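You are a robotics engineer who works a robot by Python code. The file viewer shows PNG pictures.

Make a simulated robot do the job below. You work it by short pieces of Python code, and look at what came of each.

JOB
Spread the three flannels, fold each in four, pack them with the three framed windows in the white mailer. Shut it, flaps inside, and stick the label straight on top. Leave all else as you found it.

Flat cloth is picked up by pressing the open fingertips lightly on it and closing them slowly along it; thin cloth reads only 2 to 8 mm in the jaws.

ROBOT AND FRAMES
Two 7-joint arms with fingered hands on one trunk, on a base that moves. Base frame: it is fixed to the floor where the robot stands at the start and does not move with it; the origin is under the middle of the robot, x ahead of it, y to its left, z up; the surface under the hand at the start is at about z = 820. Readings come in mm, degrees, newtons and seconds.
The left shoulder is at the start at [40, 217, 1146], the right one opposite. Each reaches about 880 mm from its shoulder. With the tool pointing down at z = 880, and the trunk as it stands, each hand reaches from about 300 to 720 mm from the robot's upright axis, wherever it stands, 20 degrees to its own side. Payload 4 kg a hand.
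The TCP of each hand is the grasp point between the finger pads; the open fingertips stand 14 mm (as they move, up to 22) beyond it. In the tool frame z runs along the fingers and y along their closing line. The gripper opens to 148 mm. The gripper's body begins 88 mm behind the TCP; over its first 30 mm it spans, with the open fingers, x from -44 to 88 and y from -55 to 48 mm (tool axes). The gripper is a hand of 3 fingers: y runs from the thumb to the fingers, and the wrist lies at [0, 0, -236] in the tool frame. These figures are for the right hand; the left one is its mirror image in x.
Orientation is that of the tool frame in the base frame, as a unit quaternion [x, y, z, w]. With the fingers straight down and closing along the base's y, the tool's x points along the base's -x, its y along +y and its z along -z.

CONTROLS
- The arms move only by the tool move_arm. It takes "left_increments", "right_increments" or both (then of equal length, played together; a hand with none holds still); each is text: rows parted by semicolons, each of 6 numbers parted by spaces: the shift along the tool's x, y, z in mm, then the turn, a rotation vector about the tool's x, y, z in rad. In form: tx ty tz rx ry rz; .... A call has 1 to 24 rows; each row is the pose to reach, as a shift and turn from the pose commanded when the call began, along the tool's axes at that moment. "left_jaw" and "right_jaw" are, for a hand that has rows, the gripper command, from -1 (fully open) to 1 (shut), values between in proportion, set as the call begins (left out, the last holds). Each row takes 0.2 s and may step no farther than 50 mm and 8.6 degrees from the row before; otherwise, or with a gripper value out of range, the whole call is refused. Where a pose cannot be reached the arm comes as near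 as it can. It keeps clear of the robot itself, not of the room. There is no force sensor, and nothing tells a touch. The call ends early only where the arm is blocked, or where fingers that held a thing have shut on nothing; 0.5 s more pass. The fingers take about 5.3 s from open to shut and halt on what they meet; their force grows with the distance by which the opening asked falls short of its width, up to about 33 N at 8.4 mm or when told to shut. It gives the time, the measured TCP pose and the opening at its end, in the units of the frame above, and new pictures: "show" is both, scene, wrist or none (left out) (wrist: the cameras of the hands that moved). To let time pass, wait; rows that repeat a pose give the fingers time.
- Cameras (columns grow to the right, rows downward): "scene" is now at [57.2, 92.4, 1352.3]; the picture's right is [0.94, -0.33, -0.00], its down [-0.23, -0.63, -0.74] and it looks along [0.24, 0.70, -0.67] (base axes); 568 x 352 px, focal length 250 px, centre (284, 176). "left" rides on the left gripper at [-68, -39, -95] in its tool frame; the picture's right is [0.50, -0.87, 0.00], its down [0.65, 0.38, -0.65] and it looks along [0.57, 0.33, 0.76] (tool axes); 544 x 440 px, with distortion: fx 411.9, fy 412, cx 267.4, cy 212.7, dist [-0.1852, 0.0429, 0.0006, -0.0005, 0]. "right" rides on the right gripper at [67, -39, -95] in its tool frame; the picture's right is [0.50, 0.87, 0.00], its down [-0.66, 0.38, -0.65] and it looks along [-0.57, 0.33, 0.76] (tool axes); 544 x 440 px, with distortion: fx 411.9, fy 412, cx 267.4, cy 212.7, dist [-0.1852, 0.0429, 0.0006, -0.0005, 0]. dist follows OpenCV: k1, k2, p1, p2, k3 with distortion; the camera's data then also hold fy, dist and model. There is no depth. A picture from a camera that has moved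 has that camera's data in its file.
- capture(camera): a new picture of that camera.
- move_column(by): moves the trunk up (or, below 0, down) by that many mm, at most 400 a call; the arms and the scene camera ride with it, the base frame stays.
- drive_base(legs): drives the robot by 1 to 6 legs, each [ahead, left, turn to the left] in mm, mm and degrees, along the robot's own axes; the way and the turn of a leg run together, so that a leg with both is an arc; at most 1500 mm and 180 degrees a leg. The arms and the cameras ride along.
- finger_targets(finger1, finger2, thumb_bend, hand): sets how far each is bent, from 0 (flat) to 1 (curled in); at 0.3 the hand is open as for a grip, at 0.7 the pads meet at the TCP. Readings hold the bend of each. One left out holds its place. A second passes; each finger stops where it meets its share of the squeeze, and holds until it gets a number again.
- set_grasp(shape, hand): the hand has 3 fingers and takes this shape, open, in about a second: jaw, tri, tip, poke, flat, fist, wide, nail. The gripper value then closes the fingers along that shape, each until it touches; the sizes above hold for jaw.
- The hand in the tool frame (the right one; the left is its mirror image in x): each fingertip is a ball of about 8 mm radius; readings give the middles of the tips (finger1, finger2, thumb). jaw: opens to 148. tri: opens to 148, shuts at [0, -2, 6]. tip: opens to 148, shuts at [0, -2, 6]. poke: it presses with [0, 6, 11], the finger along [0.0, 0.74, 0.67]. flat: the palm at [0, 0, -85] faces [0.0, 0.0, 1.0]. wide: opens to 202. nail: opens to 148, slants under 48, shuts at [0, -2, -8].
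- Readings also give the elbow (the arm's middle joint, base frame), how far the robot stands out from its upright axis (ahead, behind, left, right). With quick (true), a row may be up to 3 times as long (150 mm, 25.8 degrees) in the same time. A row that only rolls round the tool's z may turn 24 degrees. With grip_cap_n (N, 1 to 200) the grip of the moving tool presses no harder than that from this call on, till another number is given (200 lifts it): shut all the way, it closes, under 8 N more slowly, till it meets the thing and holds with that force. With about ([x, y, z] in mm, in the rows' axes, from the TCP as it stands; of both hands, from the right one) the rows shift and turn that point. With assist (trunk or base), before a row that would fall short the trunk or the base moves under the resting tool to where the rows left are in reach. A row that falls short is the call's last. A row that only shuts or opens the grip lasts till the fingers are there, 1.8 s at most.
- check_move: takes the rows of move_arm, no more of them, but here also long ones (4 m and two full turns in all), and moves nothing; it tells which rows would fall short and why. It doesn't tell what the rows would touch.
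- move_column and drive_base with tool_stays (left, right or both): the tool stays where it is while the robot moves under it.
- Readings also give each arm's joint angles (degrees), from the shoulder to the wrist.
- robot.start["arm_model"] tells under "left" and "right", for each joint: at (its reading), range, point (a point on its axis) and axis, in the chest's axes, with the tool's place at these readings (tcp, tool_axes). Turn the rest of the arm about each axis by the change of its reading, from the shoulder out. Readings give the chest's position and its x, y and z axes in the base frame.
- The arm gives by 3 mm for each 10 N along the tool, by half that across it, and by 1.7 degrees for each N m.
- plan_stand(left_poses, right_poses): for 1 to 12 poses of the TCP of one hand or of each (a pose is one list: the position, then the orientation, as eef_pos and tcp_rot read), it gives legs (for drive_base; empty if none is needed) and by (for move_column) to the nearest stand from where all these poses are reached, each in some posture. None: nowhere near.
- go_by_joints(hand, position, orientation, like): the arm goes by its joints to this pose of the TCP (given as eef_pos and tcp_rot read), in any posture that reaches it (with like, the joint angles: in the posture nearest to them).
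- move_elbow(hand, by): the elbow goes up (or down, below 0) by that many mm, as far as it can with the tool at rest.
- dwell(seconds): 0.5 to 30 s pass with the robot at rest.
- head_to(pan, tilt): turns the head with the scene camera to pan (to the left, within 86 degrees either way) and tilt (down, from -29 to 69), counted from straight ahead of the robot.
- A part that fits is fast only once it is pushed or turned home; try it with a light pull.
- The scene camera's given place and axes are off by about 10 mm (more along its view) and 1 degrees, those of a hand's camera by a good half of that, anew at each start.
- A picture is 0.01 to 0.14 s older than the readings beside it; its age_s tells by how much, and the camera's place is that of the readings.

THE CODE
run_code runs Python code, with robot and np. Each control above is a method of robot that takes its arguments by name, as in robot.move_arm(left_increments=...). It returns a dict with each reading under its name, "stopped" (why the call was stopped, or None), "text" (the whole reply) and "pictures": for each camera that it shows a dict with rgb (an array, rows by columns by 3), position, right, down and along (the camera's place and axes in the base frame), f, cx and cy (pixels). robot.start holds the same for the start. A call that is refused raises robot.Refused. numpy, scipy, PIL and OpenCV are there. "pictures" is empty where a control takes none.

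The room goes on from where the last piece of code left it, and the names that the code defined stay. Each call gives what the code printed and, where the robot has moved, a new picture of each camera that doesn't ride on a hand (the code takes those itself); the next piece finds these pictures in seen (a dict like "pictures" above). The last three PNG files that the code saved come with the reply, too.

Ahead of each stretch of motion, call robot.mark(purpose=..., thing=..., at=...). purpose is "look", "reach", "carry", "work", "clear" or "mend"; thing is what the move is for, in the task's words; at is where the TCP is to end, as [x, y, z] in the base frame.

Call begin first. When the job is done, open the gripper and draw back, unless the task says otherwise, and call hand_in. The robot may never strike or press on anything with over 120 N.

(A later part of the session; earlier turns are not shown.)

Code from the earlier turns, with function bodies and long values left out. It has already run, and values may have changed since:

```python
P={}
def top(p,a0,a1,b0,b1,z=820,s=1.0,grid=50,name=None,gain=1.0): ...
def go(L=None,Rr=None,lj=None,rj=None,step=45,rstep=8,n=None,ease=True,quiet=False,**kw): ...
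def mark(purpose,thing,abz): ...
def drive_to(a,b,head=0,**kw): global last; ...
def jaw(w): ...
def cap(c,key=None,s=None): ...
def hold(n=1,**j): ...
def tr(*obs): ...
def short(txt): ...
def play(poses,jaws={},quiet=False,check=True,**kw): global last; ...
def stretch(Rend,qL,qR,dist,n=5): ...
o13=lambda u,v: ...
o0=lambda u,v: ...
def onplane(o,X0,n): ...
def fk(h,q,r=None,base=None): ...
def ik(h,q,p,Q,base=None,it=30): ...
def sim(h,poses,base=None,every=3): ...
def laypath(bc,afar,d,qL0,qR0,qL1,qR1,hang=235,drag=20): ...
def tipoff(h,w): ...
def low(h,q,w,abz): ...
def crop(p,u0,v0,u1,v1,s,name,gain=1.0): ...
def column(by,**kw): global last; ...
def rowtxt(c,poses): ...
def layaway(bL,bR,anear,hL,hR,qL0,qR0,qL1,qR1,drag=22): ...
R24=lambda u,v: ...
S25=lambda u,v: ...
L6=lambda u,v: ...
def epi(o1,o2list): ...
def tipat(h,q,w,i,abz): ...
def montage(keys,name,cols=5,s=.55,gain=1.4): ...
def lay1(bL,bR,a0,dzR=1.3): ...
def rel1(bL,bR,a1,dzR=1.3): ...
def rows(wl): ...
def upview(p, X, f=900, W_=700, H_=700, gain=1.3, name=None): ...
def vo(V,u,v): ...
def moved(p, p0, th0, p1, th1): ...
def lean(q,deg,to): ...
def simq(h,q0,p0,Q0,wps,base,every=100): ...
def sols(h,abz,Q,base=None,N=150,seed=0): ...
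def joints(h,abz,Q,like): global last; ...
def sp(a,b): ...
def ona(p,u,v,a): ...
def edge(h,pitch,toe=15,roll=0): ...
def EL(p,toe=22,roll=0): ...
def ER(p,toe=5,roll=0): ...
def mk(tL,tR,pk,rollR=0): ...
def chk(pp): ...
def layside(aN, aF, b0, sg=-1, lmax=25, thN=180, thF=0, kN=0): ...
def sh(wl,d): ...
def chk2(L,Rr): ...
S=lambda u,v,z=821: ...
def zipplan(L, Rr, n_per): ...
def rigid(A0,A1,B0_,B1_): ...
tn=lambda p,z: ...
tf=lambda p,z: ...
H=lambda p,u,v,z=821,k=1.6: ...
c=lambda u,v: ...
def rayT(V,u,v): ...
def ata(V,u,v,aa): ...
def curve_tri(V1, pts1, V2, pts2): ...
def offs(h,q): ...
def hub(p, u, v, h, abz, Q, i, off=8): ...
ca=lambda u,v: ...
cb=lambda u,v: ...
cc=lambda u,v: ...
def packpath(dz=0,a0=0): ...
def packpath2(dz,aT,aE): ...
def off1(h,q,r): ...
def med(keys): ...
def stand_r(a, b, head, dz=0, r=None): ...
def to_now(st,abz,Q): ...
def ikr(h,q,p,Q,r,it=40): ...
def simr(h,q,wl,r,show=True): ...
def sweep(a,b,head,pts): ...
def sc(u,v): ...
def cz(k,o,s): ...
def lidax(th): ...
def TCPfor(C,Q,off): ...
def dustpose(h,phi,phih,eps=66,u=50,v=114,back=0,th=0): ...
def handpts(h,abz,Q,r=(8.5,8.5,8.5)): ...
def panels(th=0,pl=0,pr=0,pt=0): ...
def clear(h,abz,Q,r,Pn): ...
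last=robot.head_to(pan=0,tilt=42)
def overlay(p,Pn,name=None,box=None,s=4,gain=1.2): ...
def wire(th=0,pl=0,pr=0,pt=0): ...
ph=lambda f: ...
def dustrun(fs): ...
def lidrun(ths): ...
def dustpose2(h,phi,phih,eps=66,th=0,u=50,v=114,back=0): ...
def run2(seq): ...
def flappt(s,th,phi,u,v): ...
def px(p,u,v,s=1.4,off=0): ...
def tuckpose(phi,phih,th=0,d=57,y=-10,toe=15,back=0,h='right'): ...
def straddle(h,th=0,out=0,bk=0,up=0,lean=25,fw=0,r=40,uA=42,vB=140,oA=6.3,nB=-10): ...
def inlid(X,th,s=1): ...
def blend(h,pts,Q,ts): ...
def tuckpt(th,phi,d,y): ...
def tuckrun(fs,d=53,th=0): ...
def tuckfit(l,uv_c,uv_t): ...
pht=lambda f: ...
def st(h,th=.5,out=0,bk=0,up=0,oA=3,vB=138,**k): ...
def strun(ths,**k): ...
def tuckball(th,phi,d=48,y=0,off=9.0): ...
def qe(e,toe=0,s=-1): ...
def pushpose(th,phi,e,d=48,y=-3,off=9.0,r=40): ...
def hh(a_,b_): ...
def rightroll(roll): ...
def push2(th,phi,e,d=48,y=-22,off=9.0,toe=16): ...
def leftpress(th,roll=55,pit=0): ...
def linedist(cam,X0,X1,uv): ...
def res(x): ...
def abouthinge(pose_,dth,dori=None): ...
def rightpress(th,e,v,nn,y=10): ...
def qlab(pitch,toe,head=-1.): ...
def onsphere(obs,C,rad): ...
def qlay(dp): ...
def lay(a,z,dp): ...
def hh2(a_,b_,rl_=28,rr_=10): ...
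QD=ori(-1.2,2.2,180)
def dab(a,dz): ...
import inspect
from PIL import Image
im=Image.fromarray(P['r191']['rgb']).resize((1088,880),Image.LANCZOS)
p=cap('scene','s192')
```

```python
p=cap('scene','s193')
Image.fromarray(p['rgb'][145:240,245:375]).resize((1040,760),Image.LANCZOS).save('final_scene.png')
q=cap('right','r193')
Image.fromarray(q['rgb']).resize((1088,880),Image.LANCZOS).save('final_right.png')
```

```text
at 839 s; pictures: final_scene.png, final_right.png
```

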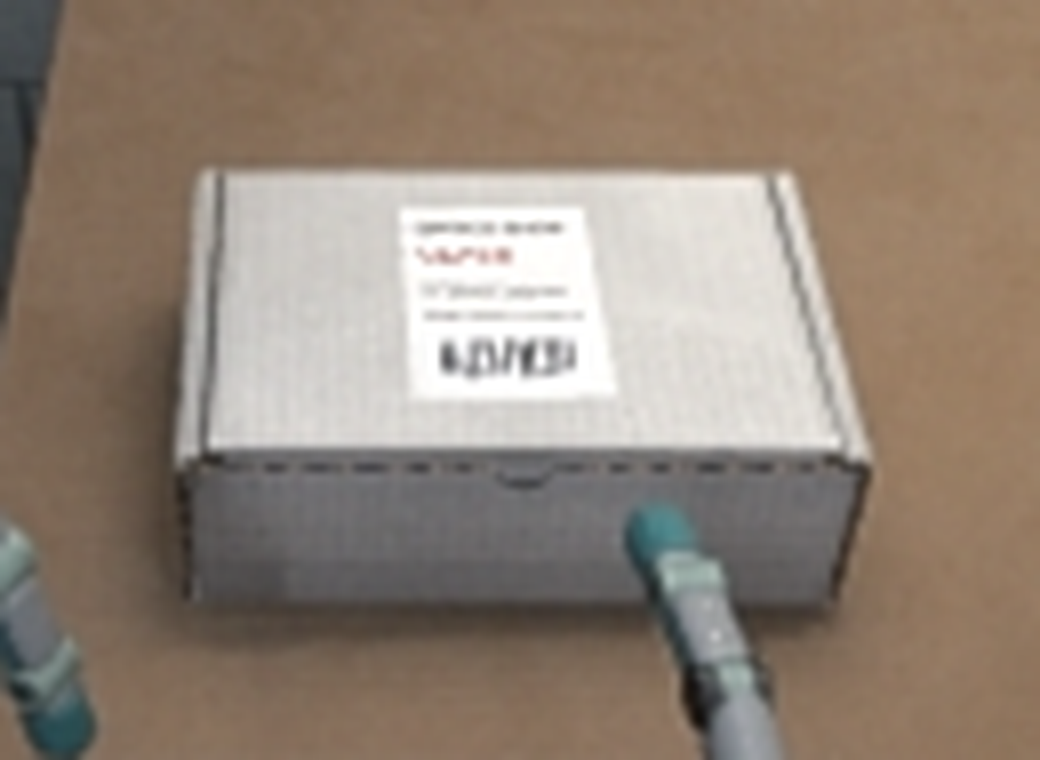

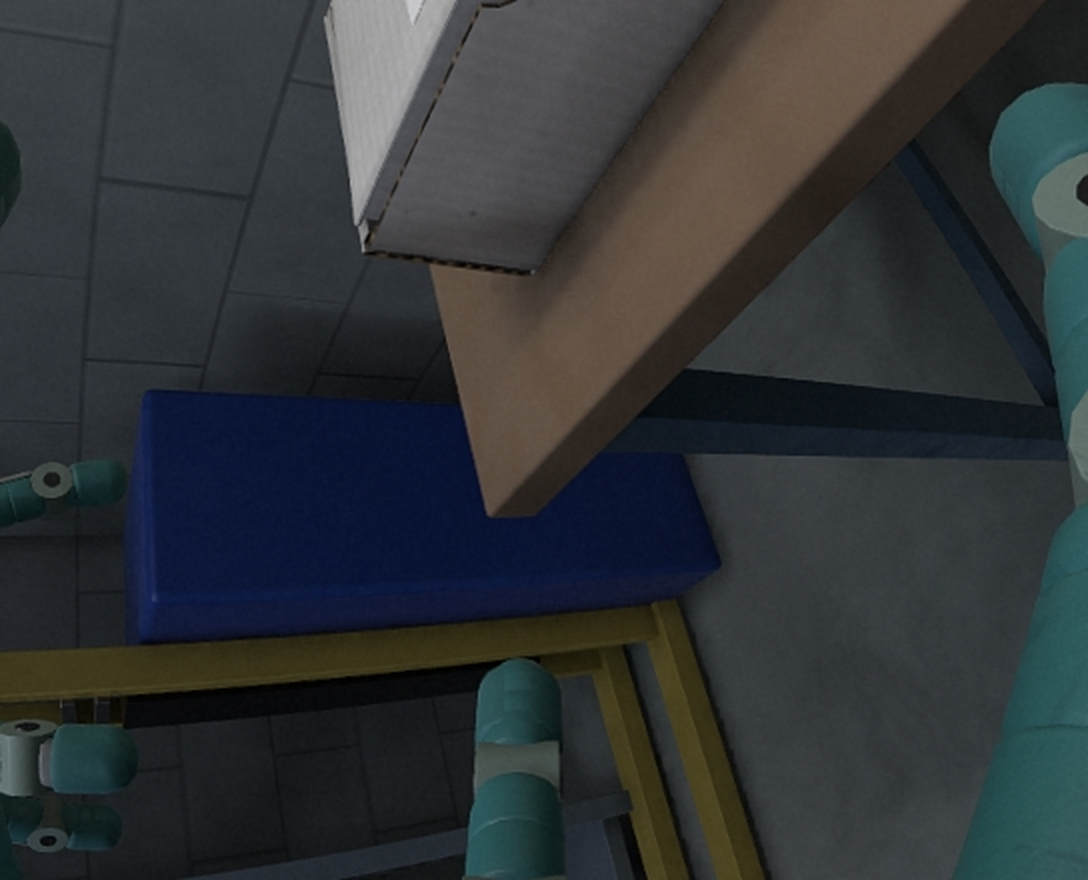

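Request:
hand_in()

```text
Handed in.
```

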